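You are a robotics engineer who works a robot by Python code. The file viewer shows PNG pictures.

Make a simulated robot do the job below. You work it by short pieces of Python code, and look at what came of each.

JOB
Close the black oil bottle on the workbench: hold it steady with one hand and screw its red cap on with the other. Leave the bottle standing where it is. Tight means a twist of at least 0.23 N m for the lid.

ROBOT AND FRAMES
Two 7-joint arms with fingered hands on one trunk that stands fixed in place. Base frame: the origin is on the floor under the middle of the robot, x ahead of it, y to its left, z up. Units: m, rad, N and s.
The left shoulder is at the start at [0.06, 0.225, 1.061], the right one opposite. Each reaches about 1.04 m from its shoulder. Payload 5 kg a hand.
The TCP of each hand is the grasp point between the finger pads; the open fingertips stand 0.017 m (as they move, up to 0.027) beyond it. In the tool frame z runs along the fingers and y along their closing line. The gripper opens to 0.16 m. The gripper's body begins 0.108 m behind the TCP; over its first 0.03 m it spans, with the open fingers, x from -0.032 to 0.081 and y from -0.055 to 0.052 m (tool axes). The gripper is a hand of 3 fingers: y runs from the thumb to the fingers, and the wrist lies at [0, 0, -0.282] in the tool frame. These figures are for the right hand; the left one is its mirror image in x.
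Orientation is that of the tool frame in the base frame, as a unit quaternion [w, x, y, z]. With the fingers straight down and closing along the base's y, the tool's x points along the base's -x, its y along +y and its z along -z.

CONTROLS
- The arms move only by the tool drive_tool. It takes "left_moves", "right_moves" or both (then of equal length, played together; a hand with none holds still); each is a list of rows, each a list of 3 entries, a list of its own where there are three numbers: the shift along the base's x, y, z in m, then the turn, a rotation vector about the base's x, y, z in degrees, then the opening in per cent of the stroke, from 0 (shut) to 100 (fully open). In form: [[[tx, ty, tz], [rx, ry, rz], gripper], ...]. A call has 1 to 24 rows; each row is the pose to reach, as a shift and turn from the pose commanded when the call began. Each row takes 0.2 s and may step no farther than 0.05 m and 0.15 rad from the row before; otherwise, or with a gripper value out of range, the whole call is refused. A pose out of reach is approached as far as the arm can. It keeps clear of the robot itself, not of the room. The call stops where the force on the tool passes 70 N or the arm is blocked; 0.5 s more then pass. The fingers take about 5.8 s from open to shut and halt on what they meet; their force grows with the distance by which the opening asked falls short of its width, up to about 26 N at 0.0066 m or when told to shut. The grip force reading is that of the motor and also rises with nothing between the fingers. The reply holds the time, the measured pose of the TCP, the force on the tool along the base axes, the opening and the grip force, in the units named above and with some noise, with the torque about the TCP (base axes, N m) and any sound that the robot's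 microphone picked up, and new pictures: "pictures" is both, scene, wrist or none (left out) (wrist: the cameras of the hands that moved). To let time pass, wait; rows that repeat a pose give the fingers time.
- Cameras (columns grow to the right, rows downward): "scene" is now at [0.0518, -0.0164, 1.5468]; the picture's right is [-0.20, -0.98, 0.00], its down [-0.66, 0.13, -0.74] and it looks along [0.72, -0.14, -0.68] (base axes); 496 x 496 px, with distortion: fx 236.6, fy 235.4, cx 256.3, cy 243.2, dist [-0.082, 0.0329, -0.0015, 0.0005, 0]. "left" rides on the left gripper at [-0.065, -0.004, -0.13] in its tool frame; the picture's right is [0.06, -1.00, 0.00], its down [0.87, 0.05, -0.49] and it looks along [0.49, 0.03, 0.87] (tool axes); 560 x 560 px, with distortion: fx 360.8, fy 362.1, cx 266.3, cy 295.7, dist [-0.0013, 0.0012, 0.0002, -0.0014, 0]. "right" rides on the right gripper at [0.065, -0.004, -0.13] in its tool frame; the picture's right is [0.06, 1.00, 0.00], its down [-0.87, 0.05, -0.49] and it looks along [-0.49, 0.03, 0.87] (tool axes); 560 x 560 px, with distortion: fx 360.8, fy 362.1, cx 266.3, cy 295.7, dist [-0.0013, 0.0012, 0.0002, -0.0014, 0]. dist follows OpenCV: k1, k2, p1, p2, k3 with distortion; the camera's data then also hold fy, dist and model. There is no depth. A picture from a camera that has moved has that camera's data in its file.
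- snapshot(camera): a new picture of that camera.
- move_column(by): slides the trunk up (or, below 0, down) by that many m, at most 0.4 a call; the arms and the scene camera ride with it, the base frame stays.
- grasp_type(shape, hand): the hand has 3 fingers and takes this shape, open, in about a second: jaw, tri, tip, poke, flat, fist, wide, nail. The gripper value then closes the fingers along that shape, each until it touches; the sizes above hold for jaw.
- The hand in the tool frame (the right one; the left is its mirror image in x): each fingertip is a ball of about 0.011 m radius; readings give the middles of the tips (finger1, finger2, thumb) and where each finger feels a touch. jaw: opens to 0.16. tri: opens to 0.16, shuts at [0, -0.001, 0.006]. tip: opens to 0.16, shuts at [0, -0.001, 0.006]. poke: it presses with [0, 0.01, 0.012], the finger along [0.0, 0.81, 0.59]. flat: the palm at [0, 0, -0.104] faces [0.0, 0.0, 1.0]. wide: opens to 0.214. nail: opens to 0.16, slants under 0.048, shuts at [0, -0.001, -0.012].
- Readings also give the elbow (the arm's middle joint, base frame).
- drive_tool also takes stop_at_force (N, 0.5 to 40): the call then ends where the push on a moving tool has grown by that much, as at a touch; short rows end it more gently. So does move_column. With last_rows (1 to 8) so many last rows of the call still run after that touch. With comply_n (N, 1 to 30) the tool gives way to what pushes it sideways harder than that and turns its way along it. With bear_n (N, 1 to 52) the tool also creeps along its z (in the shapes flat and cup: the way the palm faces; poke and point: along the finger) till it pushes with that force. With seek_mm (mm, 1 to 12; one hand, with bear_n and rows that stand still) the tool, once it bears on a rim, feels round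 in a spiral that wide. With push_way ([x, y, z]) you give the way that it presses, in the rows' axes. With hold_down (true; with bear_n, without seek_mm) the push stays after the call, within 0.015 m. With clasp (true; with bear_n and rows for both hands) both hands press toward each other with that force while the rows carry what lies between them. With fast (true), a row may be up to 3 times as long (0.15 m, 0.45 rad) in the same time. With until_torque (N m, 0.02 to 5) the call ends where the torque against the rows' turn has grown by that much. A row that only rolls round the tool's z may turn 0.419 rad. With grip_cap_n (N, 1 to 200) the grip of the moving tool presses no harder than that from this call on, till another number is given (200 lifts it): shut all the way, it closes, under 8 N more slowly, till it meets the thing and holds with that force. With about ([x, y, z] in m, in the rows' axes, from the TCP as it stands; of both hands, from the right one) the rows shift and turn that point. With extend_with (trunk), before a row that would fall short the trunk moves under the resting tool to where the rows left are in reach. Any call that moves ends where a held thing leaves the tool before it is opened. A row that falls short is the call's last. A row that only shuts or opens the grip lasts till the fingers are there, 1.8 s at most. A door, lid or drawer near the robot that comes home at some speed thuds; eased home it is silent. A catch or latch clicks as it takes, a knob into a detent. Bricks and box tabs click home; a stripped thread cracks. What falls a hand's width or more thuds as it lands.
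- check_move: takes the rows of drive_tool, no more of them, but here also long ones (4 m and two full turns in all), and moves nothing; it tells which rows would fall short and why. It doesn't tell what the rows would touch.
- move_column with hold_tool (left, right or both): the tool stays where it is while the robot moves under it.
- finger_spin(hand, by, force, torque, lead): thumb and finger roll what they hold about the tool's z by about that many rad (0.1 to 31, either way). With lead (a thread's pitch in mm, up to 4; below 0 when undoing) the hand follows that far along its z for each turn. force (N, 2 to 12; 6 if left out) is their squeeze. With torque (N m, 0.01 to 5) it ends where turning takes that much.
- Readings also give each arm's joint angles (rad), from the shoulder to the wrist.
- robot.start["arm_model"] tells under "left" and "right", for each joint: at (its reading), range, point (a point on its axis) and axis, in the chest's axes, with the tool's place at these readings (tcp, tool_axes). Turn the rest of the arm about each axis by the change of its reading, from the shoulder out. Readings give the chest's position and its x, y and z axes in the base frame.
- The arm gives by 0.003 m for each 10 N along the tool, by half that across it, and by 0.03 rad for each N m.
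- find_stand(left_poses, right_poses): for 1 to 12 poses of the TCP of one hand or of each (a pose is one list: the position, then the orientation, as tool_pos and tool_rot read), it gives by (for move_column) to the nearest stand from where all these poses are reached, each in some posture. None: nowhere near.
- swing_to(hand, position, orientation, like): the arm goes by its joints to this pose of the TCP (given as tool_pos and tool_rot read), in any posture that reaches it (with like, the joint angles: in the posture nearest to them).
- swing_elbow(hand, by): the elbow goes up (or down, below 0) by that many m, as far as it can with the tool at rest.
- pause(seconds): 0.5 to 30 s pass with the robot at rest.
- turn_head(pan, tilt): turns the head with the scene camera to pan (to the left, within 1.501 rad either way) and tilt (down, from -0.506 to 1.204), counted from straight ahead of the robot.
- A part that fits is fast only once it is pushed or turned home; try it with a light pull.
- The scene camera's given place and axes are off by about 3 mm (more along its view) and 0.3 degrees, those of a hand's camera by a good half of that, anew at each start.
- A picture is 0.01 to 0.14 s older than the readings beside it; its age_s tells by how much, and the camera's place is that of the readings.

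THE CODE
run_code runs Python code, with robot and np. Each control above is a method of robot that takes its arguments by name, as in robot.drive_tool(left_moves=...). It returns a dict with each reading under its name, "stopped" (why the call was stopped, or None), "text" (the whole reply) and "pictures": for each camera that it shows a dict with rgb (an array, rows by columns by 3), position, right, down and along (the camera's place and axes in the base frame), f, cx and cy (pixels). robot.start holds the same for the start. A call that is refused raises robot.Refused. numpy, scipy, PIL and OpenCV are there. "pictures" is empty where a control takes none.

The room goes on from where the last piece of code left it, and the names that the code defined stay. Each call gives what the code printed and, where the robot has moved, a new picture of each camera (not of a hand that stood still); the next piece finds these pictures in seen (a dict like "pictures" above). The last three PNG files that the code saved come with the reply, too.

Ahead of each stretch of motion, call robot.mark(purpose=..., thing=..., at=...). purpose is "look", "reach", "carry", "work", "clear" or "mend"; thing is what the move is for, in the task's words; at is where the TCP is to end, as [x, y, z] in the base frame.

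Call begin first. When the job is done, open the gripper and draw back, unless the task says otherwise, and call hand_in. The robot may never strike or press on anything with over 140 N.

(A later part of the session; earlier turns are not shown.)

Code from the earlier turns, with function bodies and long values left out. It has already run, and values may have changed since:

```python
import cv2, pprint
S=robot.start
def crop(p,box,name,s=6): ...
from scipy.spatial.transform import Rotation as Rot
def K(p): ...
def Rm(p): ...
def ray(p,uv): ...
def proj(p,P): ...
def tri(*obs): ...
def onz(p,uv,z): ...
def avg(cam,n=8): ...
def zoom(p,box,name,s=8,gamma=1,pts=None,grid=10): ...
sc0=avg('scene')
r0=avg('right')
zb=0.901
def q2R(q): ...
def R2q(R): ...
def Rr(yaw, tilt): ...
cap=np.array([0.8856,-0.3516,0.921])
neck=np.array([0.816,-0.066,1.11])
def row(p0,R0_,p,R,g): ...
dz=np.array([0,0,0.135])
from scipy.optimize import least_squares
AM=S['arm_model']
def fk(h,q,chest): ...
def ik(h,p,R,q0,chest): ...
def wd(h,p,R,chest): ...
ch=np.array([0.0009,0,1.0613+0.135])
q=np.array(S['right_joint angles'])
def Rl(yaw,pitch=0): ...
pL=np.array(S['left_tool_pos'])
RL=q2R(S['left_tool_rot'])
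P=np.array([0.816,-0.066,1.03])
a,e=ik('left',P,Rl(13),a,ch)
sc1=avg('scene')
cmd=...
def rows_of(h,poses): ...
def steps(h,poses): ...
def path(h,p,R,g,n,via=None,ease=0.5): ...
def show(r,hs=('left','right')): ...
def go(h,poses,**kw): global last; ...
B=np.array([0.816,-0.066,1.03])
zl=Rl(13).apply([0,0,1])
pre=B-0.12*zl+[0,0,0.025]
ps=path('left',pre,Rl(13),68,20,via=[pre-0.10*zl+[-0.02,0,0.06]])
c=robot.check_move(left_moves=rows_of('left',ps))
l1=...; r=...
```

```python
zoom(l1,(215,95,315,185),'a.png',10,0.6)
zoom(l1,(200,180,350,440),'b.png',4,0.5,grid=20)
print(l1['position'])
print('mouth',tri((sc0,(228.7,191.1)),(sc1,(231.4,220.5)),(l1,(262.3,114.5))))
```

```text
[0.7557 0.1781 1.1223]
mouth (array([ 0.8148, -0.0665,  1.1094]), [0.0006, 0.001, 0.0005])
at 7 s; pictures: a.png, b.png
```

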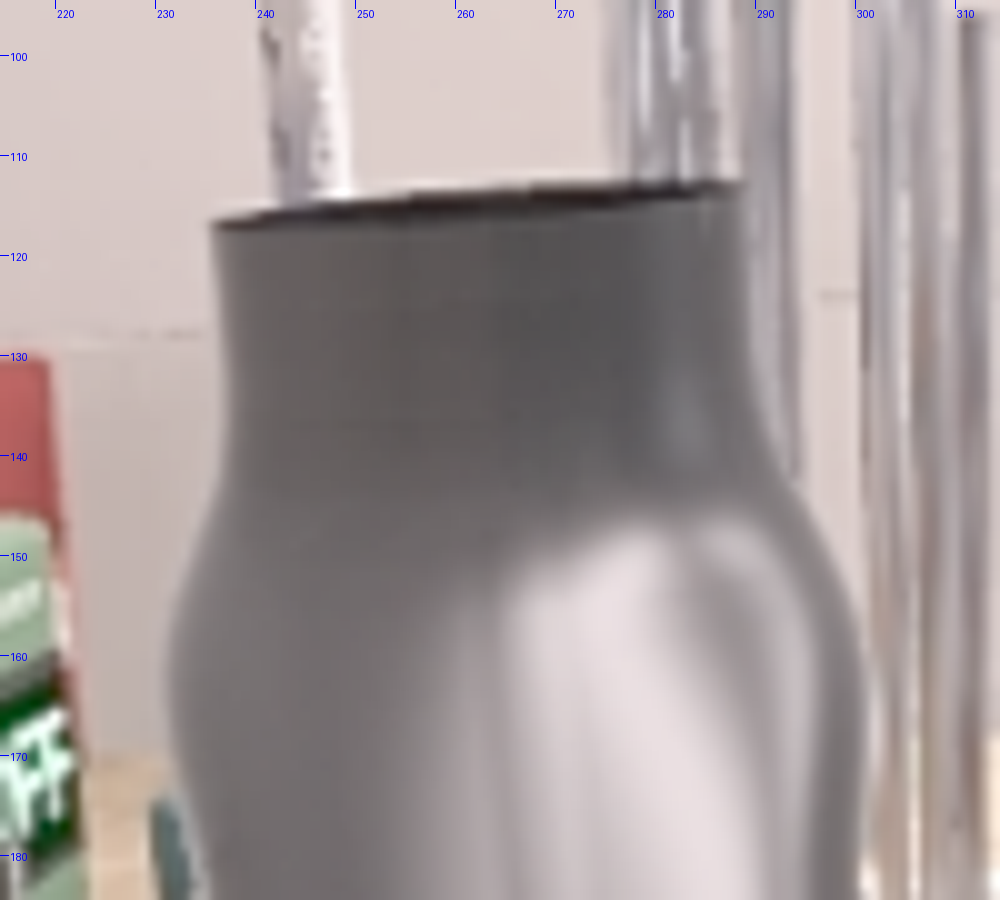

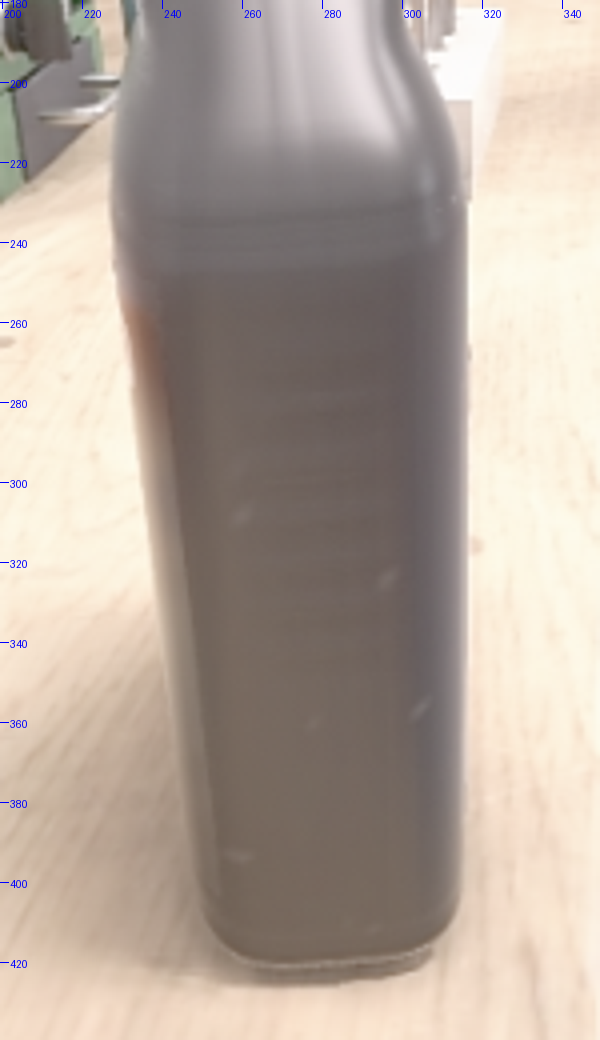

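```python
N=np.array([0.8148,-0.0665,1.1094])
def onplane(p,uv,P,n):
    o,d=ray(p,uv);return o+d*((P-o)@n)/(d@n)
yl=Rl(13).apply([0,1,0])
for n,uv in dict(nl=(235.6,116.8),nr=(288.8,112.8),nl2=(237.3,137),nr2=(289.6,133),bl=(231,161),br=(301,165)).items():
    X=onplane(l1,uv,N,zl);print(n,X.round(4),round((X-N)@yl,4))
for uvs in [((227.5,232),(316.3,232)),((235,300),(316,300)),((247.5,390),(315.3,390))]:
    X=[onplane(l1,uv,N-0.042*zl,zl) for uv in uvs];a=[(x-N)@yl for x in X];print(np.round(a,4),'mid',np.mean(a).round(4),'z',X[0][2].round(3),X[1][2].round(3))
X=onz(l1,(283,421),zb);print(X,(X-N)@zl,(X-N)@yl)
print(onz(l1,(268,421.5),zb),onz(l1,(298,419.5),zb))
print('spot',tri((l1,(193.7,376)),(r0,(330.3,370.2))), onz(l1,(193.7,376),zb))
```

```text
nl [ 0.8315 -0.0626  1.1095] 0.0171
nr [ 0.799  -0.0701  1.1097] -0.0162
nl2 [ 0.8316 -0.0626  1.0978] 0.0173
nr2 [ 0.7989 -0.0702  1.0982] -0.0163
bl [ 0.8371 -0.0613  1.0836] 0.0229
br [ 0.7921 -0.0717  1.0783] -0.0233
[ 0.0252 -0.0286] mid -0.0017 z 1.05 1.046
[ 0.0256 -0.0287] mid -0.0016 z 1.002 0.999
[ 0.0242 -0.0288] mid -0.0023 z 0.921 0.917
[ 0.79985176 -0.01173623  0.901     ] -0.05672279917034852 -0.0022459542864577873
[ 0.81118689 -0.00928576  0.901     ] [ 0.78869661 -0.01513864  0.901     ]
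spot (array([ 0.9999, -0.2132,  0.7545]), [0.0188, 0.0188]) [ 0.88965705 -0.04846569  0.901     ]
at 7 s; pictures: none, as the robot has not moved
```

```python
cmd['left'][0]=np.array(r['left_tool_pos'])
RLg=Rl(15.2);zl=RLg.apply([0,0,1]);yl=RLg.apply([0,1,0])
G=np.array([0.8153,-0.0664,1.024])-0.016*zl+0.0007*yl
ps=path('left',G,RLg,50,9,via=[G-0.05*zl],ease=0.8);print(steps('left',ps),G)
ps+=[(G,RLg,0)]
robot.mark(purpose='reach',thing='black oil bottle',at=list(map(float,G)))
r=go('left',ps,grip_cap_n=16);show(r,('left',));l2=avg('left')
```

```text
(np.float64(0.01696686251513867), 0.005951836104880496) [ 0.81178048 -0.0507762   1.024     ]
stopped: None
clock: 11.2
left_tool_pos: [0.8117, -0.0517, 1.0229]
left_tool_rot: [0.561, 0.43, 0.562, -0.43]
left_wrist_force: [0.3, -0.3, 0.8]
left_wrist_torque: [-0.03, 0.02, -0.01]
left_grip_width: 0.0517
left_finger_force: 15.8
left_shape: jaw
left_fingertips: [[-0.0146, 0.0329, 0.0062], [0.0147, 0.033, 0.0064], [0.0003, -0.0408, 0.0045]]
left_touch: [[-0.0148, 0.0238, 0.0071], [0.0149, 0.0247, 0.0074], [0.0002, -0.032, 0.0044]]
left_joint angles: [0.471, 1.536, 0.948, 1.005, 0.145, 0.937, -0.705]
left_elbow: [0.4325, 0.3682, 1.1318]
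left joints allow a turn about the tool's z of: [2.793, -4.189]
trunk travel left (down, up): [-0.584, 0.006]
chest position: [0.0005, -0.0005, 1.1969]
at 11 s; pictures: scene, left
```

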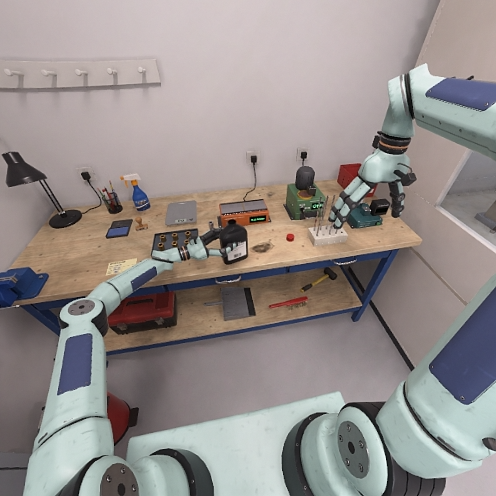

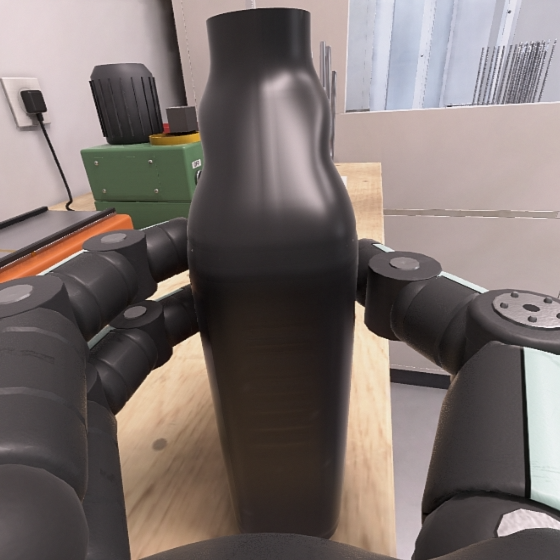

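```python
from scipy.ndimage import map_coordinates
def edges_row(p,v,u0,u1):
    g=np.asarray(p['rgb'],float).mean(2)[v,u0:u1];d=np.abs(np.diff(g));i=d.argmax();a=max(i-2,0);w=d[a:i+3]
    return u0+0.5+(w*np.arange(a,a+len(w))).sum()/w.sum()
for v,(a,b),off in [(24,(207,310),0),(32,(208,310),0),(40,(209,310),0),(228,(188,356),-0.042),(350,(204,353),-0.042),(400,(214,349),-0.042),(450,(224,344),-0.042),(500,(233,340),-0.042)]:
    us=[edges_row(l2,v,a-8,a+8),edges_row(l2,v,b-8,b+8)]
    X=[onplane(l2,(u,v),N+off*zl,zl) for u in us];s=[(x-N)@yl for x in X];print(v,np.round(us,1),np.round(s,4),np.mean(s).round(4),X[0][2].round(3))
print('before')
for v,(a,b),off in [(122,(236,289),0),(236,(227,316),-0.042),(320,(238,316),-0.042),(390,(247,315),-0.042)]:
    us=[edges_row(l1,v,a-6,a+6),edges_row(l1,v,b-4,b+4)]
    X=[onplane(l1,(u,v),N+off*zl,zl) for u in us];s=[(x-N)@yl for x in X];print(v,np.round(us,1),np.round(s,4),np.mean(s).round(4),X[0][2].round(3))
zoom(l2,(190,0,330,80),'a.png',7,0.6)
```

```text
24 [206.1 309.6] [ 0.0164 -0.0178] -0.0007 1.108
32 [207.4 309.6] [ 0.0162 -0.0178] -0.0008 1.106
40 [208.5 309.9] [ 0.0162 -0.0179] -0.0009 1.104
228 [186.9 355.3] [ 0.024  -0.0272] -0.0016 1.053
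350 [202.9 352.1] [ 0.0259 -0.029 ] -0.0016 1.007
400 [212.8 348.8] [ 0.0256 -0.0292] -0.0018 0.982
450 [221.8 344.7] [ 0.0255 -0.0291] -0.0018 0.951
500 [232. 340.] [ 0.0249 -0.0287] -0.0019 0.914
before
122 [236.3 289.1] [ 0.017  -0.0163] 0.0003 1.107
236 [227.6 316.1] [ 0.027 -0.027] -0.0 1.047
320 [237.8 316. ] [ 0.0268 -0.0274] -0.0003 0.987
390 [247.7 315. ] [ 0.0256 -0.0271] -0.0007 0.921
at 11 s; pictures: a.png
```

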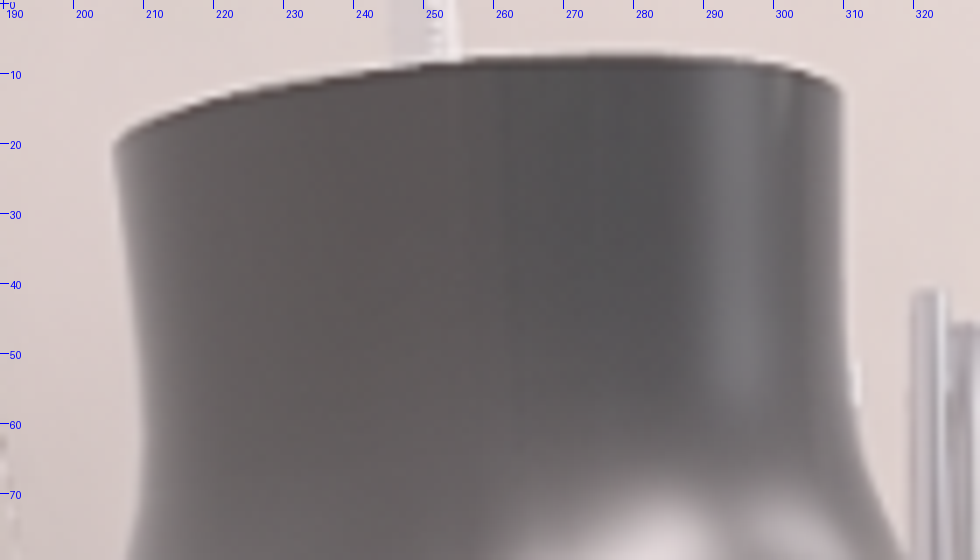

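```python
cmd['right'][0]=np.array(r['right_tool_pos']);cmd['right'][1]=q2R(r['right_tool_rot'])
RP=Rr(-9,18);zr=RP.apply([0,0,1])
pre=np.array([0.884,-0.3513,0.923])-0.055*zr
ps=path('right',pre,RP,40,20,via=[pre-0.16*zr+[-0.03,0.01,0]],ease=0.7);print(steps('right',ps),pre)
c=robot.check_move(right_moves=rows_of('right',ps));print(c['text'])
if c['text'].startswith('every'):
    robot.mark(purpose='reach',thing='red cap',at=list(map(float,pre)))
    r=go('right',ps);show(r);r1=avg('right')
```

```text
(np.float64(0.03646539680019689), 0.023627785407498474) [ 0.86721331 -0.34864125  0.97530811]
every row is in reach
right fingertips at the last pose, as now bent (base frame): [[0.868, -0.258, 0.965], [0.897, -0.262, 0.975], [0.854, -0.44, 0.971]]
stopped: None
clock: 15.7
left_tool_pos: [0.8117, -0.0516, 1.0229]
left_tool_rot: [0.56, 0.43, 0.562, -0.431]
left_wrist_force: [0.4, -1.2, 0.9]
left_wrist_torque: [-0.01, -0.01, 0.0]
left_grip_width: 0.0517
left_finger_force: 16.1
left_shape: jaw
left_fingertips: [[-0.0146, 0.0329, 0.0062], [0.0147, 0.033, 0.0064], [0.0003, -0.0408, 0.0045]]
left_touch: [[-0.0151, 0.0252, 0.0067], [0.0152, 0.0256, 0.0066], [0.0003, -0.0328, 0.0049]]
left_joint angles: [0.471, 1.536, 0.948, 1.007, 0.145, 0.935, -0.705]
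left_elbow: [0.4325, 0.3682, 1.1318]
right_tool_pos: [0.8653, -0.3487, 0.9756]
right_tool_rot: [0.155, 0.078, 0.985, -0.013]
right_wrist_force: [-0.3, -0.4, -1.2]
right_wrist_torque: [0.01, -0.02, 0.02]
right_grip_width: 0.0632
right_finger_force: 0.0
right_shape: jaw
right_fingertips: [[0.0144, 0.0423, 0.0064], [-0.0153, 0.0417, 0.006], [-0.0001, -0.0433, 0.0045]]
right_joint angles: [0.141, 1.105, 0.059, 0.754, -0.789, 1.124, -1.681]
right_elbow: [0.4316, -0.3206, 1.3172]
right joints allow a turn about the tool's z of: [5.236, -1.396]
trunk travel left (down, up): [-0.584, 0.006]
chest position: [0.0004, -0.0005, 1.1969]
at 16 s; pictures: scene, right, left
```

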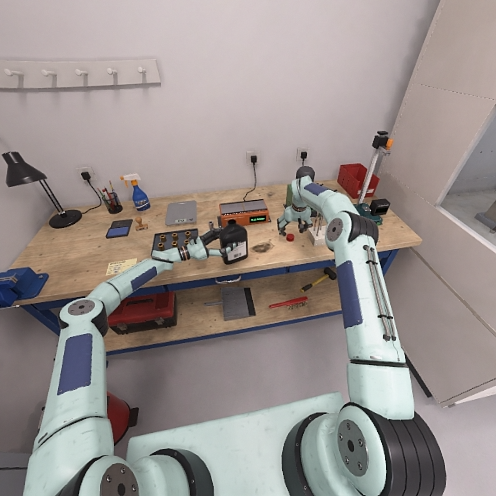

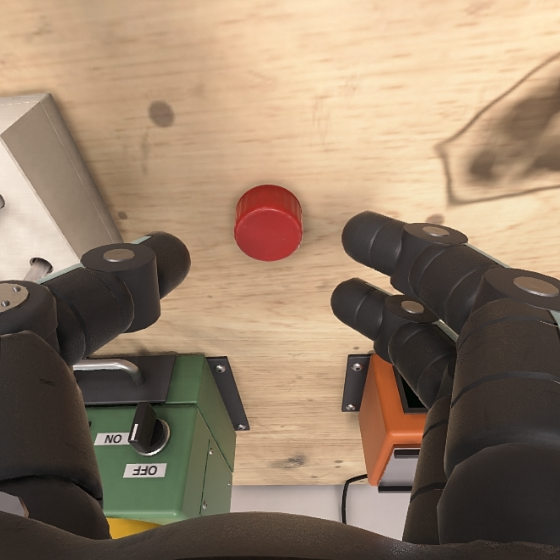

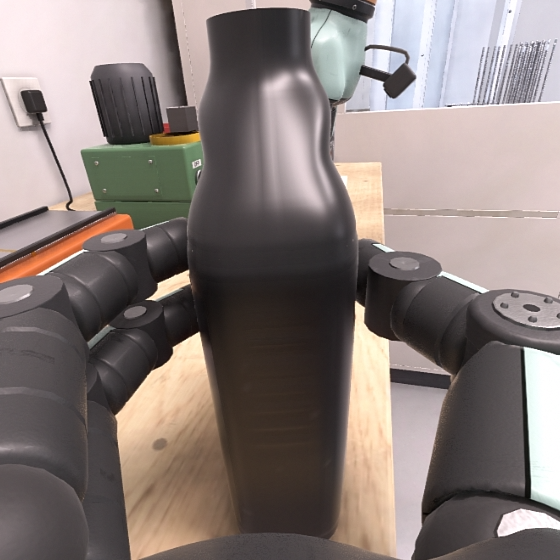

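```python
def blob(p,uv,rad):
    g=np.asarray(p['rgb'],float).mean(2);u,v=int(round(uv[0])),int(round(uv[1]));s=g[v-rad:v+rad+1,u-rad:u+rad+1]
    bg=np.median(np.r_[s[0],s[-1],s[:,0],s[:,-1]]);w=np.clip((bg-s)/(bg-s.min())-0.35,0,0.35);Y,X=np.mgrid[-rad:rad+1,-rad:rad+1]
    return (u+(w*X).sum()/w.sum(),v+(w*Y).sum()/w.sum())
print('spot',tri((r0,blob(r0,(258.8,335.1),6)),(r1,blob(r1,(161,113),20))))
def redpts(p,box,up=4):
    a=np.asarray(p['rgb'],np.float32)[box[1]:box[3],box[0]:box[2]]
    a=cv2.resize(a,None,fx=up,fy=up,interpolation=cv2.INTER_LINEAR)
    m=((a[...,1]<0.62*a[...,0])&(a[...,0]>60)).astype(np.uint8)
    c=max(cv2.findContours(m,cv2.RETR_EXTERNAL,cv2.CHAIN_APPROX_NONE)[0],key=cv2.contourArea)[:,0].astype(float)
    return ((c+.5)/up-.5+box[:2])[::up]
th=np.linspace(0,2*np.pi,90,endpoint=False)
def cyl(c,rad,z0,z1,R=None):
    P=np.vstack([np.c_[rad*np.cos(th),rad*np.sin(th),np.full(len(th),z)] for z in (z0,z1)])
    return (P if R is None else R.apply(P))+c
from scipy.spatial import ConvexHull
def hulld(uv,pts):
    E=ConvexHull(uv).equations;return (pts@E[:,:2].T+E[:,2]).max(1)
e1=redpts(r1,(220,170,320,275));e0=redpts(r0,(262,345,302,385))
def f(x): 
    P=cyl(np.array([x[0],x[1],x[2]]),x[3],0,x[4]);return np.r_[hulld(proj(r1,P),e1),hulld(proj(r0,P),e0)]
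s=least_squares(f,[0.885,-0.351,0.901,0.019,0.021],x_scale=0.001);print(s.x.round(4),np.std(s.fun))
for z in (0.898,0.900,0.902):
    s2=least_squares(lambda x:hulld(proj(r1,cyl(np.array([x[0],x[1],z]),x[2],0,x[3])),e1),[0.885,-0.351,0.019,0.021],x_scale=0.001);print(z,s2.x.round(4),np.std(s2.fun))
zoom(r1,(220,170,320,275),'a.png',9,0.8,pts=proj(r1,cyl(s.x[:3],s.x[3],0,s.x[4])))
tips=q2R(r['right_tool_rot']).apply(r['right_fingertips'])+r['right_tool_pos']
def ball(p,c,rad=0.011):
    d=c-p['position'];d/=np.linalg.norm(d);a=np.cross(d,[0,0,1]);a/=np.linalg.norm(a);b=np.cross(d,a);return proj(p,c+rad*(np.outer(np.cos(th),a)+np.outer(np.sin(th),b)))
zoom(r1,(110,180,430,350),'b.png',4,0.7,pts=np.vstack([ball(r1,t) for t in tips]),grid=20)
```

```text
spot (array([ 0.8294, -0.3988,  0.8937]), [0.0001, 0.0001])
[ 0.8914 -0.3516  0.8942  0.0195  0.0211] 0.32179767053509195
0.898 [ 0.8888 -0.3513  0.0191  0.0207] 0.3111134773972534
0.9 [ 0.8875 -0.3511  0.0189  0.0205] 0.31111347740759643
0.902 [ 0.8861 -0.3509  0.0187  0.0203] 0.31111347734277284
at 16 s; pictures: a.png, b.png
```

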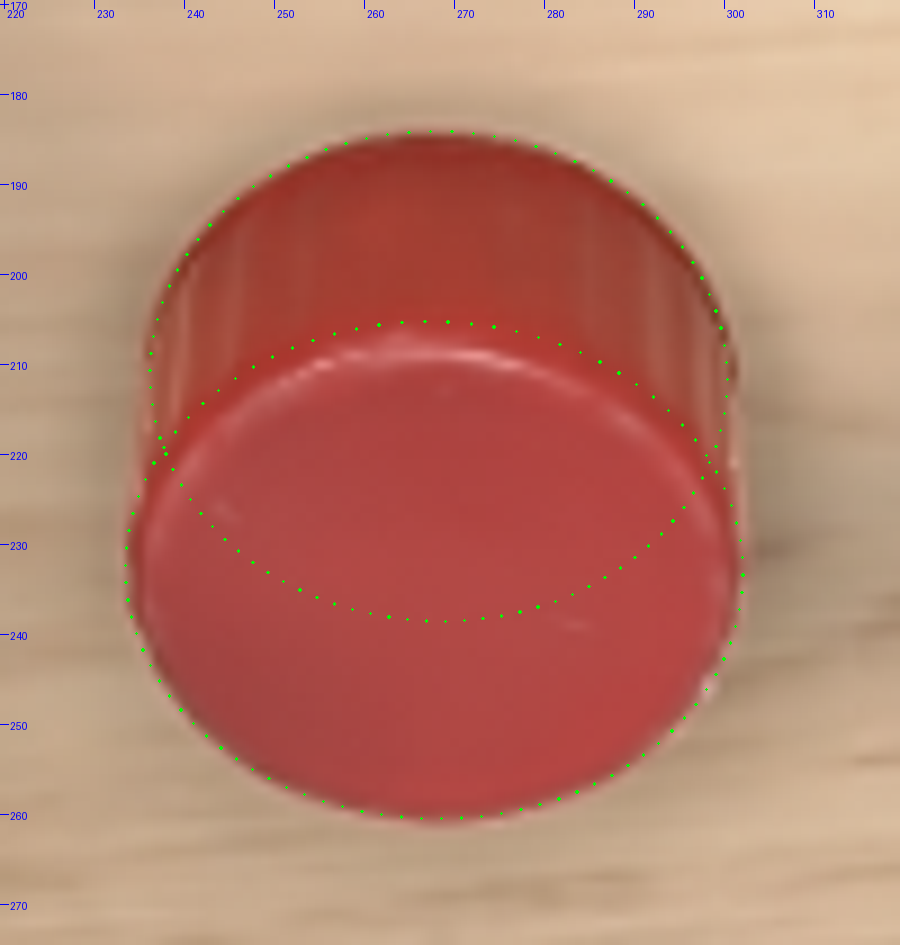

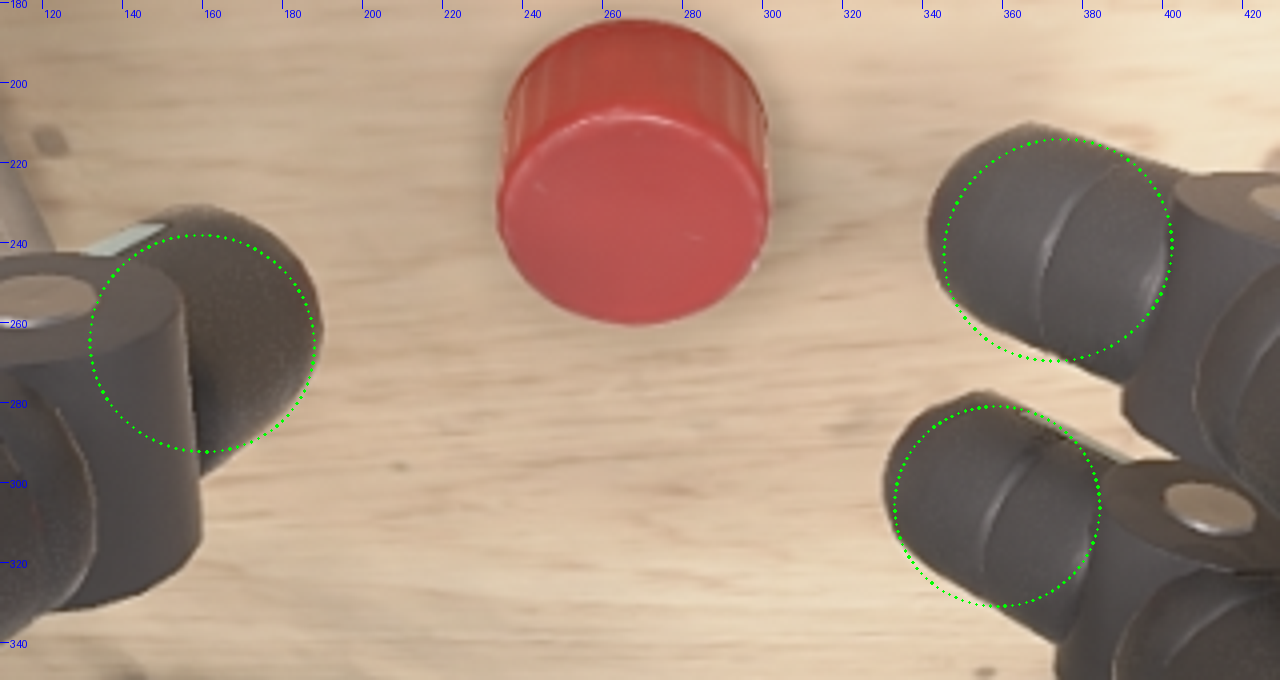

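```python
print('spotA',tri((r0,blob(r0,(258.8,335.1),6)),(r1,blob(r1,(161,113),20)),(sc0,(306.4,223.4)),(sc1,(302.5,245))))
print('spotB',tri((r0,blob(r0,(330.3,370.2),5)),(r1,(435,219.5))))
print('corner',tri((r0,(329.6,351.5)),(r1,(436,147))),tri((r0,(334.3,365.6)),(r1,(449,203))))
print('small',tri((r0,blob(r0,(235.5,357),3)),(r1,blob(r1,(122,215),6))))
print('knot',tri((r0,blob(r0,(265,495),12)),(r1,blob(r1,(290,462),14))))
print('left spot',tri((l1,blob(l1,(193.7,376),8)),(l2,blob(l2,(159,444),12))))
print('screws',tri((r0,(304.3,424.5)),(r1,(357,366))),tri((r0,(247,420.5)),(r1,(223,367))))
```

```text
spotA (array([ 0.8261, -0.3979,  0.902 ]), [0.0024, 0.0017, 0.0011, 0.001])
spotB (array([ 0.9045, -0.2502,  0.8934]), [0.0008, 0.0008])
corner (array([ 0.8582, -0.2607,  0.8947]), [0.0001, 0.0001]) (array([ 0.8909, -0.2466,  0.8971]), [0.0006, 0.0006])
small (array([ 0.8836, -0.4408,  0.8961]), [0.0005, 0.0005])
knot (array([ 1.32  , -0.3541,  0.8981]), [0.0005, 0.0005])
left spot (array([ 0.8872, -0.0488,  0.9007]), [0.0011, 0.0011])
screws (array([ 1.0427, -0.2891,  0.9111]), [0.0009, 0.0009]) (array([ 1.0561, -0.4115,  0.897 ]), [0.0016, 0.0016])
at 16 s; pictures: none, as the robot has not moved
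```

```python
cmd['right'][0]=np.array(r['right_tool_pos'])
T0=np.array([0.8858,-0.3508,0.9208]);dv=np.array([0.66,-0.1,-1])
ps=path('right',T0-0.004*dv,RP,33,9,ease=0.3)
ps+=[(T0+k*0.001*dv,RP,33) for k in range(-3,6)]
robot.mark(purpose='reach',thing='red cap',at=list(map(float,T0)))
r=go('right',ps,stop_at_force=2.5);show(r,('right',));r2=avg('right')
print((q2R(r['right_tool_rot']).apply(r['right_fingertips'])+r['right_tool_pos']).round(4))
```

```text
stopped: stopped in row 13 (right hand): the force on the tool changed by as much as was asked; the commanded pose now lies on the row's line, as far along as the tool got
clock: 19.2
right_tool_pos: [0.8855, -0.3522, 0.9241]
right_tool_rot: [0.155, 0.078, 0.985, -0.012]
right_wrist_force: [-0.3, -0.3, 0.6]
right_wrist_torque: [0.07, 0.04, 0.02]
right_grip_width: 0.0529
right_finger_force: 0.0
right_shape: jaw
right_fingertips: [[0.0159, 0.0375, 0.0063], [-0.015, 0.0365, 0.0062], [0.0, -0.0384, 0.0052]]
right_touch: [[0.0205, 0.0361, 0.0195], -, -]
right_joint angles: [0.161, 1.272, 0.063, 0.536, -0.782, 1.168, -1.751]
right_elbow: [0.45, -0.3064, 1.2512]
right joints allow a turn about the tool's z of: [5.061, -1.222]
trunk travel left (down, up): [-0.584, 0.006]
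chest position: [0.0003, -0.0004, 1.1969]
stopped in row 13 (right hand): the force on the tool changed by as much as was asked; the commanded pose now lies on the row's line, as far along as the tool got
[[ 0.8784 -0.3131  0.9132]
 [ 0.9072 -0.3187  0.9228]
 [ 0.881  -0.3904  0.9191]]
at 19 s; pictures: scene, right
```

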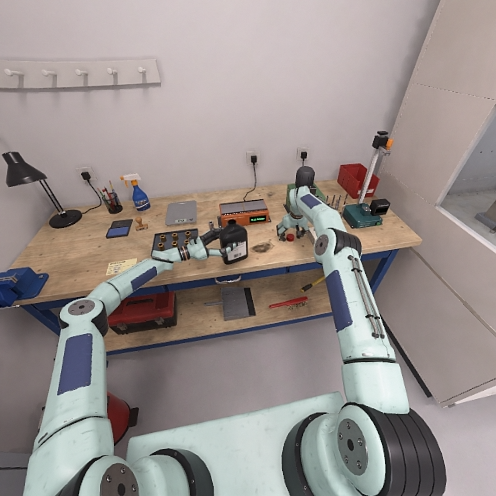

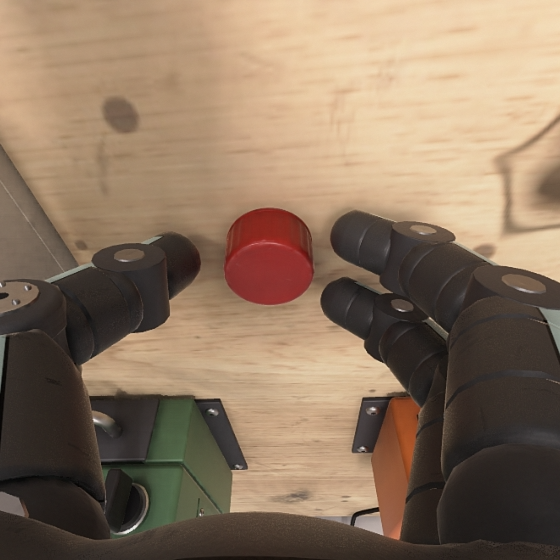

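```python
e2=redpts(r2,(205,190,335,320))
def f(x): 
    P=cyl(np.array([x[0],x[1],x[2]]),x[3],0,x[4]);return np.r_[hulld(proj(r1,P),e1),hulld(proj(r2,P),e2)]
s=least_squares(f,[0.885,-0.351,0.901,0.019,0.021],x_scale=0.001,loss='soft_l1');print(s.x.round(4),np.std(s.fun))
s2=least_squares(lambda x:hulld(proj(r2,cyl(np.array([x[0],x[1],0.9]),x[2],0,x[3])),e2),[0.885,-0.351,0.019,0.021],x_scale=0.001,loss='soft_l1');print(s2.x.round(4),np.std(s2.fun))
print(q2R(r['right_tool_rot']).inv().apply(np.r_[s2.x[:2],0.916]-r['right_tool_pos']))
zoom(r2,(150,185,390,345),'a.png',5,0.7,pts=proj(r2,cyl(np.r_[s2.x[:2],0.9],s2.x[2],0,s2.x[3])),grid=20)
```

```text
[ 0.8886 -0.3513  0.8985  0.0189  0.0206] 0.3858240511447262
[ 0.8874 -0.3511  0.0186  0.0204] 0.34365376377384327
[0.00081776 0.00135509 0.00824812]
at 19 s; pictures: a.png
```

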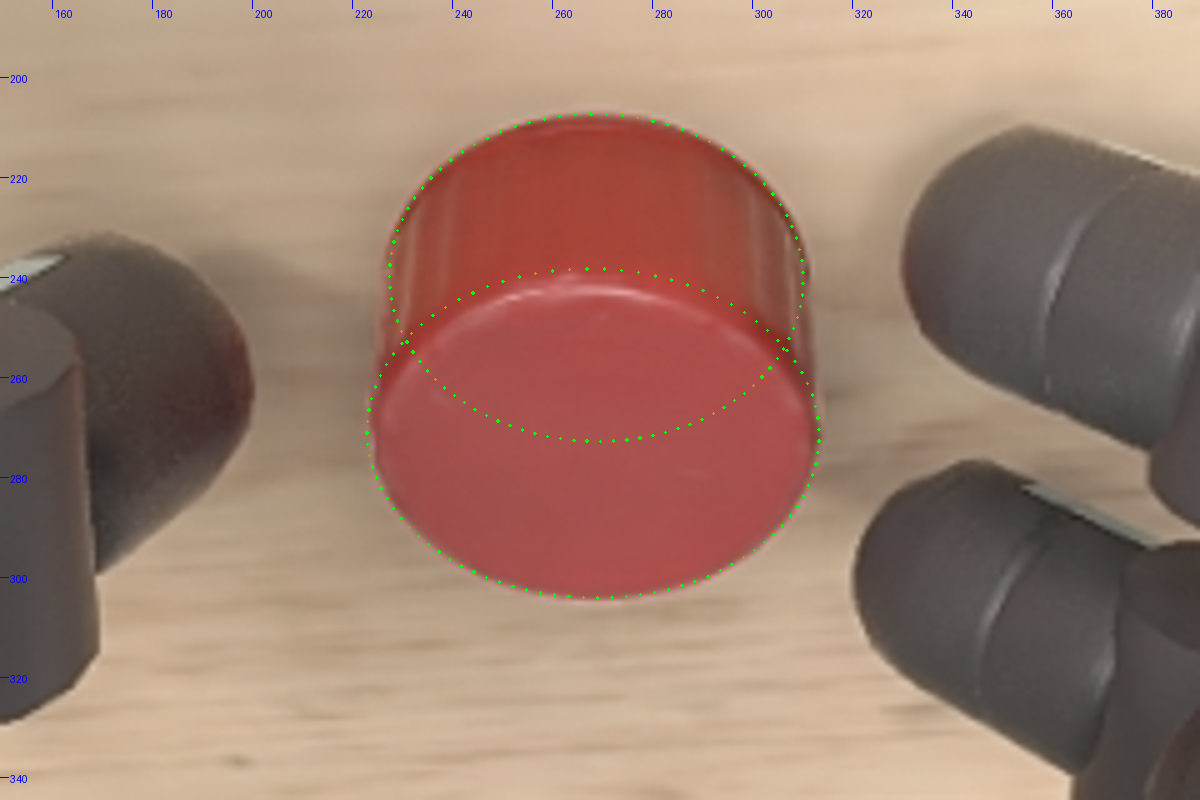

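```python
r=go('right',[(cmd['right'][0],cmd['right'][1],0)],grip_cap_n=10);show(r,('right',));r3=avg('right')
Rt=q2R(r['right_tool_rot']);print((Rt.apply(r['right_fingertips'])+r['right_tool_pos']).round(4))
print([ (Rt.apply(t)+r['right_tool_pos']).round(4) for t in r.get('right_touch',[]) if t is not None and not isinstance(t,str)])
zoom(r3,(150,185,390,345),'a.png',5,0.7,pts=proj(r3,cyl(np.r_[s2.x[:2],0.9],s2.x[2],0,s2.x[3])),grid=20)
```

```text
stopped: None
clock: 21.3
right_tool_pos: [0.8851, -0.3518, 0.9237]
right_tool_rot: [0.155, 0.078, 0.985, -0.012]
right_wrist_force: [0.3, 0.5, 1.7]
right_mean force: [0.07, 0.78, 2.26]
right_wrist_torque: [0.01, -0.01, 0.02]
right_grip_width: 0.0307
right_finger_force: 7.3
right_shape: jaw
right_fingertips: [[0.0145, 0.0223, 0.0049], [-0.0153, 0.0278, 0.0058], [0.0002, -0.0275, 0.0048]]
right_touch: [[0.0141, 0.0179, 0.0122], [-0.0129, 0.0202, 0.0055], [-0.0013, -0.0185, 0.0045]]
right_joint angles: [0.161, 1.269, 0.063, 0.545, -0.782, 1.162, -1.745]
right_elbow: [0.4505, -0.3103, 1.2527]
right joints allow a turn about the tool's z of: [5.061, -1.222]
trunk travel left (down, up): [-0.584, 0.006]
chest position: [0.0003, -0.0004, 1.1969]
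[[ 0.8765 -0.3278  0.9146]
 [ 0.9056 -0.3269  0.9229]
 [ 0.882  -0.3792  0.9191]]
[array([ 0.8784, -0.3326,  0.9078]), array([ 0.9021, -0.334 ,  0.9224]), array([ 0.8848, -0.3705,  0.9198])]
at 21 s; pictures: scene, right, a.png
```

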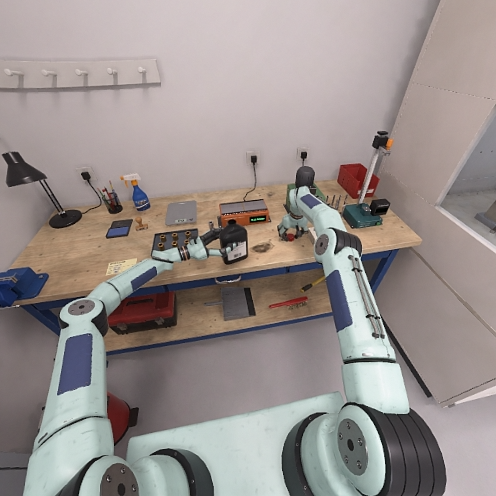

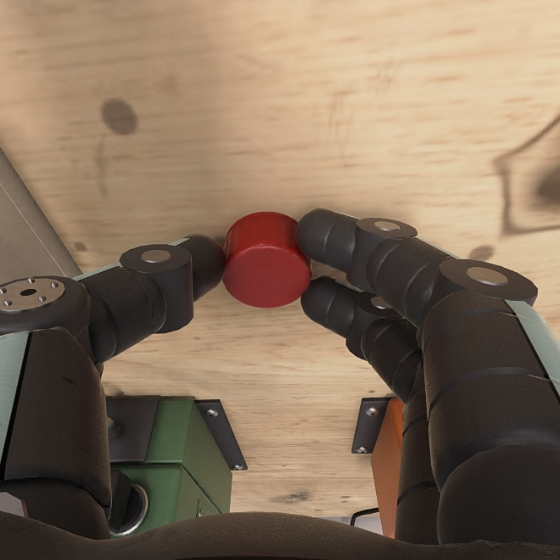

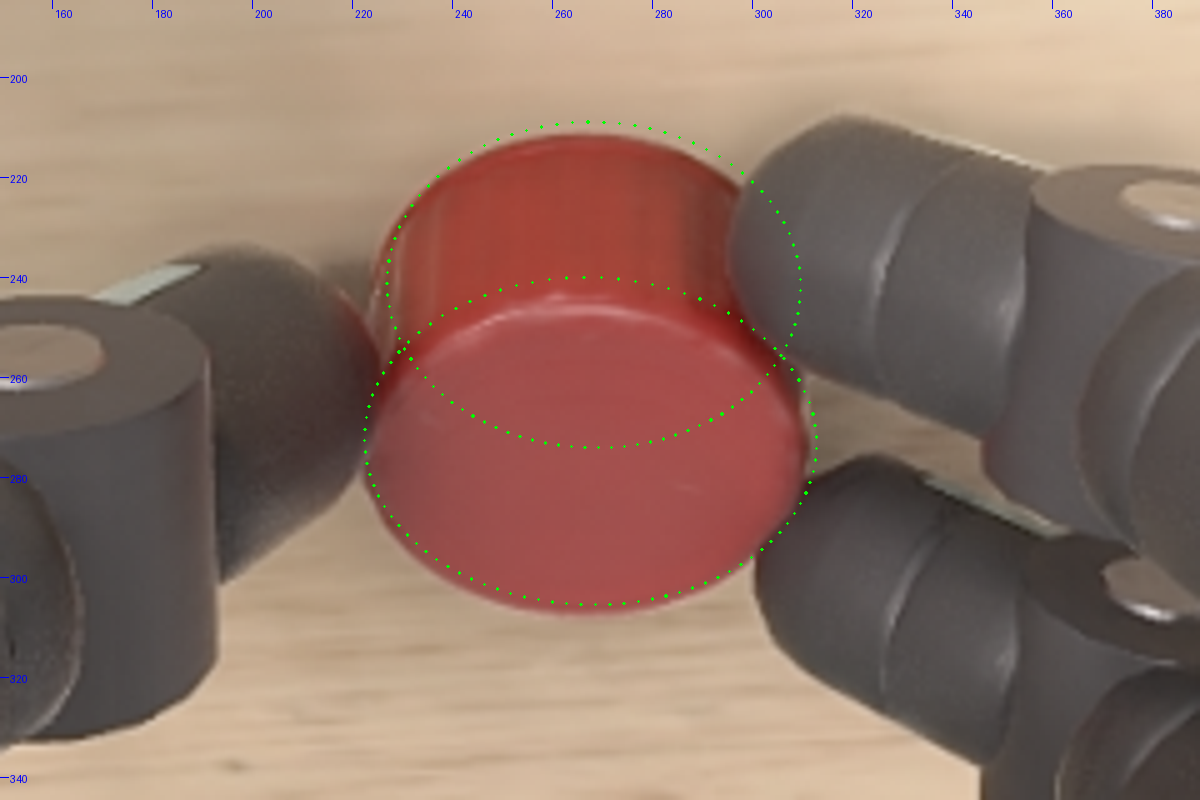

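```python
cmd['right'][0]=np.array(r['right_tool_pos'])
P1=cmd['right'][0]+[-0.008,0.002,0.04]
robot.mark(purpose='carry',thing='red cap',at=[0.813,-0.068,1.128])
r=go('right',path('right',P1,cmd['right'][1],0,5,via=[cmd['right'][0]+[0,0,0.015]],ease=0.3));show(r,('right',));r4=avg('right')
def totool(p,r,h='right'):
    R=q2R(r[h+'_tool_rot']).inv();q=dict(p);q['position']=R.apply(p['position']-np.array(r[h+'_tool_pos']))
    for k in ('right','down','along'):q[k]=R.apply(p[k])
    return q
zoom(r4,(150,185,390,345),'a.png',5,0.7,pts=proj(r3,cyl(np.r_[s2.x[:2],0.9],s2.x[2],0,s2.x[3])),grid=20)
```

```text
stopped: None
clock: 22.7
right_tool_pos: [0.878, -0.3486, 0.9645]
right_tool_rot: [0.156, 0.078, 0.985, -0.011]
right_wrist_force: [0.4, -0.6, -1.1]
right_wrist_torque: [-0.01, 0.0, -0.01]
right_grip_width: 0.0312
right_finger_force: 7.5
right_shape: jaw
right_fingertips: [[0.0145, 0.0223, 0.0049], [-0.0153, 0.0278, 0.0058], [-0.0004, -0.0279, 0.0036]]
right_touch: [[0.0096, 0.0159, 0.0078], [-0.0127, 0.0202, 0.0063], [-0.0026, -0.0174, 0.0048]]
right_joint angles: [0.141, 1.169, 0.054, 0.653, -0.784, 1.161, -1.719]
right_elbow: [0.4412, -0.3145, 1.291]
right joints allow a turn about the tool's z of: [5.061, -1.222]
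trunk travel left (down, up): [-0.584, 0.006]
chest position: [0.0004, -0.0004, 1.1969]
at 23 s; pictures: scene, right, left, a.png
```

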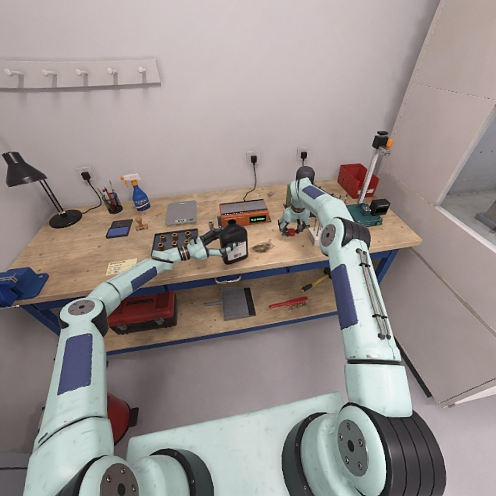

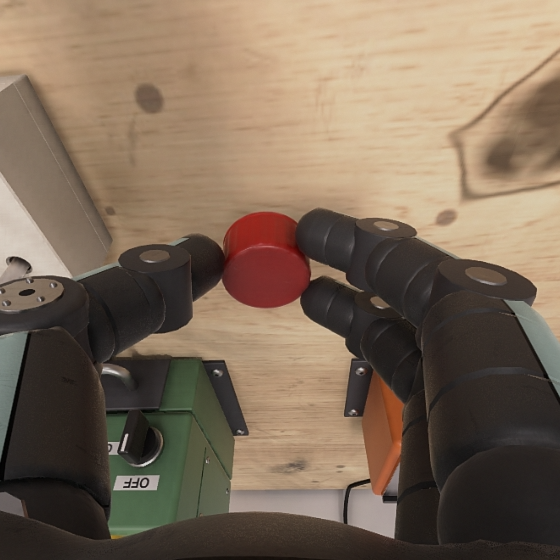

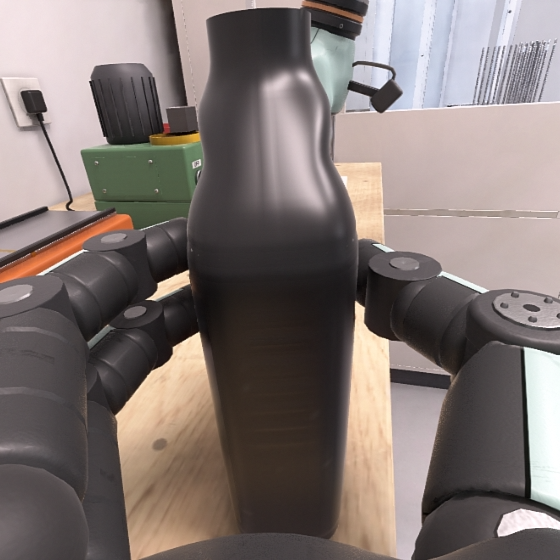

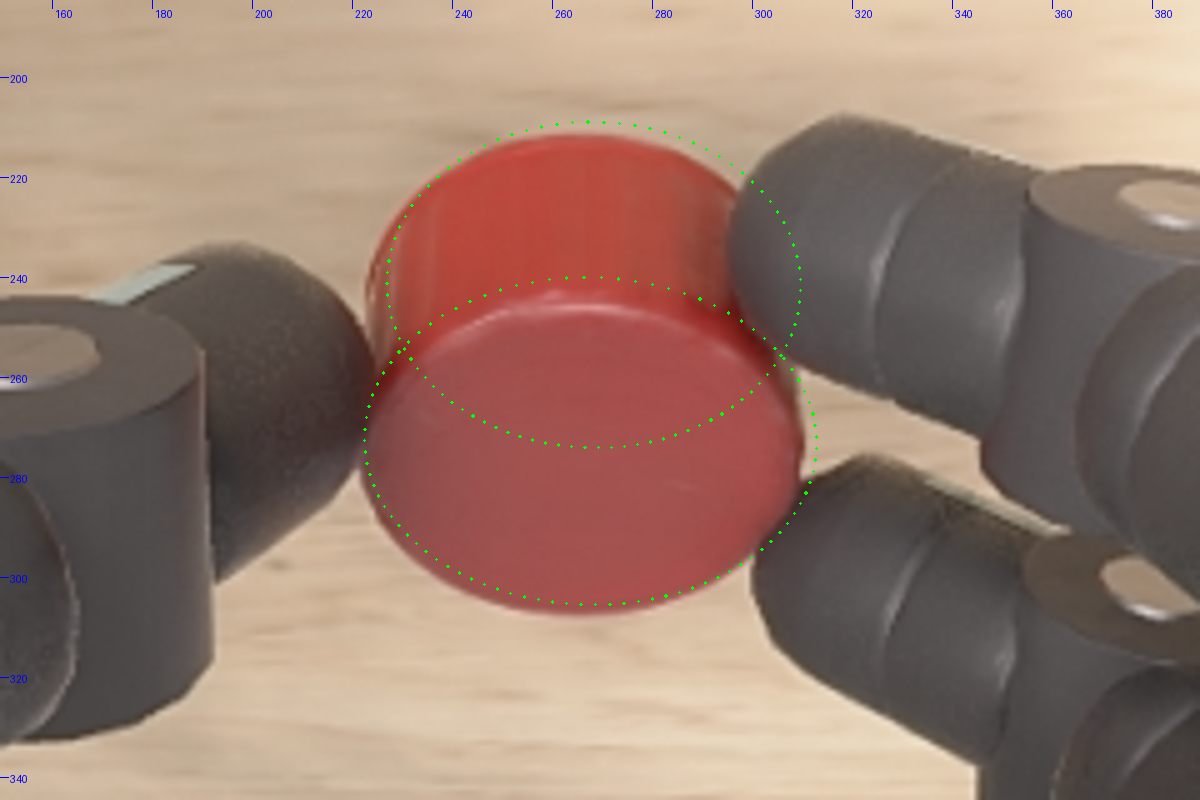

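```python
ch=np.array(r['chest position'])
capT=RP.inv().apply(np.array([0.888,-0.3525,0.900])-np.array([0.8851,-0.3518,0.9237]));print(capT)
N=np.array([0.8135,-0.0668,1.1094])
RS=Rr(55,18);P2=N+[0,0,0.018]-RS.apply(capT)
ps=path('right',P2,RS,0,18,via=[[0.85,-0.335,1.10],[0.80,-0.19,1.19]],ease=0.6);print(steps('right',ps))
print([(p.round(3).tolist(),round(wd('right',p,R,ch),3)) for p,R,g in ps])
c=robot.check_move(right_moves=rows_of('right',ps));print(c['text'])
if c['text'].startswith('every') and max(wd('right',p,R,ch) for p,R,g in ps)<0.752:
    robot.mark(purpose='carry',thing='red cap',at=list(map(float,P2)))
    r=go('right',ps);show(r);r5=avg('right');l5=avg('left');sc5=avg('scene')
    zoom(r5,(170,140,370,330),'a.png',5,0.6,grid=20)
```

```text
[ 0.00449545 -0.00023772  0.02345899]
(np.float64(0.028238113253310028), 0.08050671401457653)
[([0.875, -0.348, 0.975], np.float64(0.739)), ([0.872, -0.345, 0.99], np.float64(0.736)), ([0.867, -0.34, 1.007], np.float64(0.733)), ([0.862, -0.333, 1.027], np.float64(0.73)), ([0.856, -0.322, 1.047], np.float64(0.727)), ([0.85, -0.308, 1.068], np.float64(0.724)), ([0.843, -0.291, 1.088], np.float64(0.722)), ([0.836, -0.271, 1.107], np.float64(0.72)), ([0.83, -0.249, 1.123], np.float64(0.719)), ([0.824, -0.225, 1.137], np.float64(0.719)), ([0.819, -0.201, 1.147], np.float64(0.719)), ([0.815, -0.176, 1.155], np.float64(0.721)), ([0.812, -0.152, 1.159], np.float64(0.724)), ([0.811, -0.13, 1.16], np.float64(0.727)), ([0.81, -0.11, 1.159], np.float64(0.73)), ([0.81, -0.093, 1.157], np.float64(0.734)), ([0.811, -0.079, 1.154], np.float64(0.738)), ([0.812, -0.069, 1.151], np.float64(0.741))]
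every row is in reach
right fingertips at the last pose, as now bent (base frame): [[0.787, -0.066, 1.141], [0.798, -0.039, 1.15], [0.835, -0.083, 1.147]]
stopped: None
clock: 27.0
left_tool_pos: [0.8117, -0.0516, 1.0229]
left_tool_rot: [0.561, 0.429, 0.563, -0.43]
left_wrist_force: [-0.7, -0.7, 0.6]
left_wrist_torque: [0.02, 0.0, 0.01]
left_grip_width: 0.0517
left_finger_force: 16.3
left_shape: jaw
left_fingertips: [[-0.0146, 0.0329, 0.0062], [0.0153, 0.0332, 0.0056], [0.0003, -0.0408, 0.0045]]
left_touch: [[-0.0147, 0.0255, 0.0066], [0.0145, 0.0248, 0.0061], [0.0, -0.0321, 0.0049]]
left_joint angles: [0.471, 1.536, 0.948, 1.007, 0.145, 0.935, -0.705]
left_elbow: [0.4325, 0.3682, 1.1318]
right_tool_pos: [0.8116, -0.0669, 1.1509]
right_tool_rot: [0.141, -0.458, 0.875, 0.074]
right_wrist_force: [0.0, 0.6, 0.2]
right_wrist_torque: [-0.01, 0.0, 0.0]
right_grip_width: 0.0316
right_finger_force: 6.8
right_shape: jaw
right_fingertips: [[0.0145, 0.0223, 0.0049], [-0.0146, 0.027, 0.0051], [0.0011, -0.0276, 0.0049]]
right_touch: [[0.0087, 0.0159, 0.0081], [-0.013, 0.0194, 0.0059], [-0.0022, -0.0192, 0.0057]]
right_joint angles: [-0.136, 1.033, 0.271, 0.646, -0.843, 1.595, -2.719]
right_elbow: [0.419, -0.226, 1.3806]
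right joints allow a turn about the tool's z of: [6.109, -0.349]
trunk travel left (down, up): [-0.584, 0.006]
chest position: [0.0004, -0.0004, 1.1969]
at 27 s; pictures: scene, right, left, a.png
```

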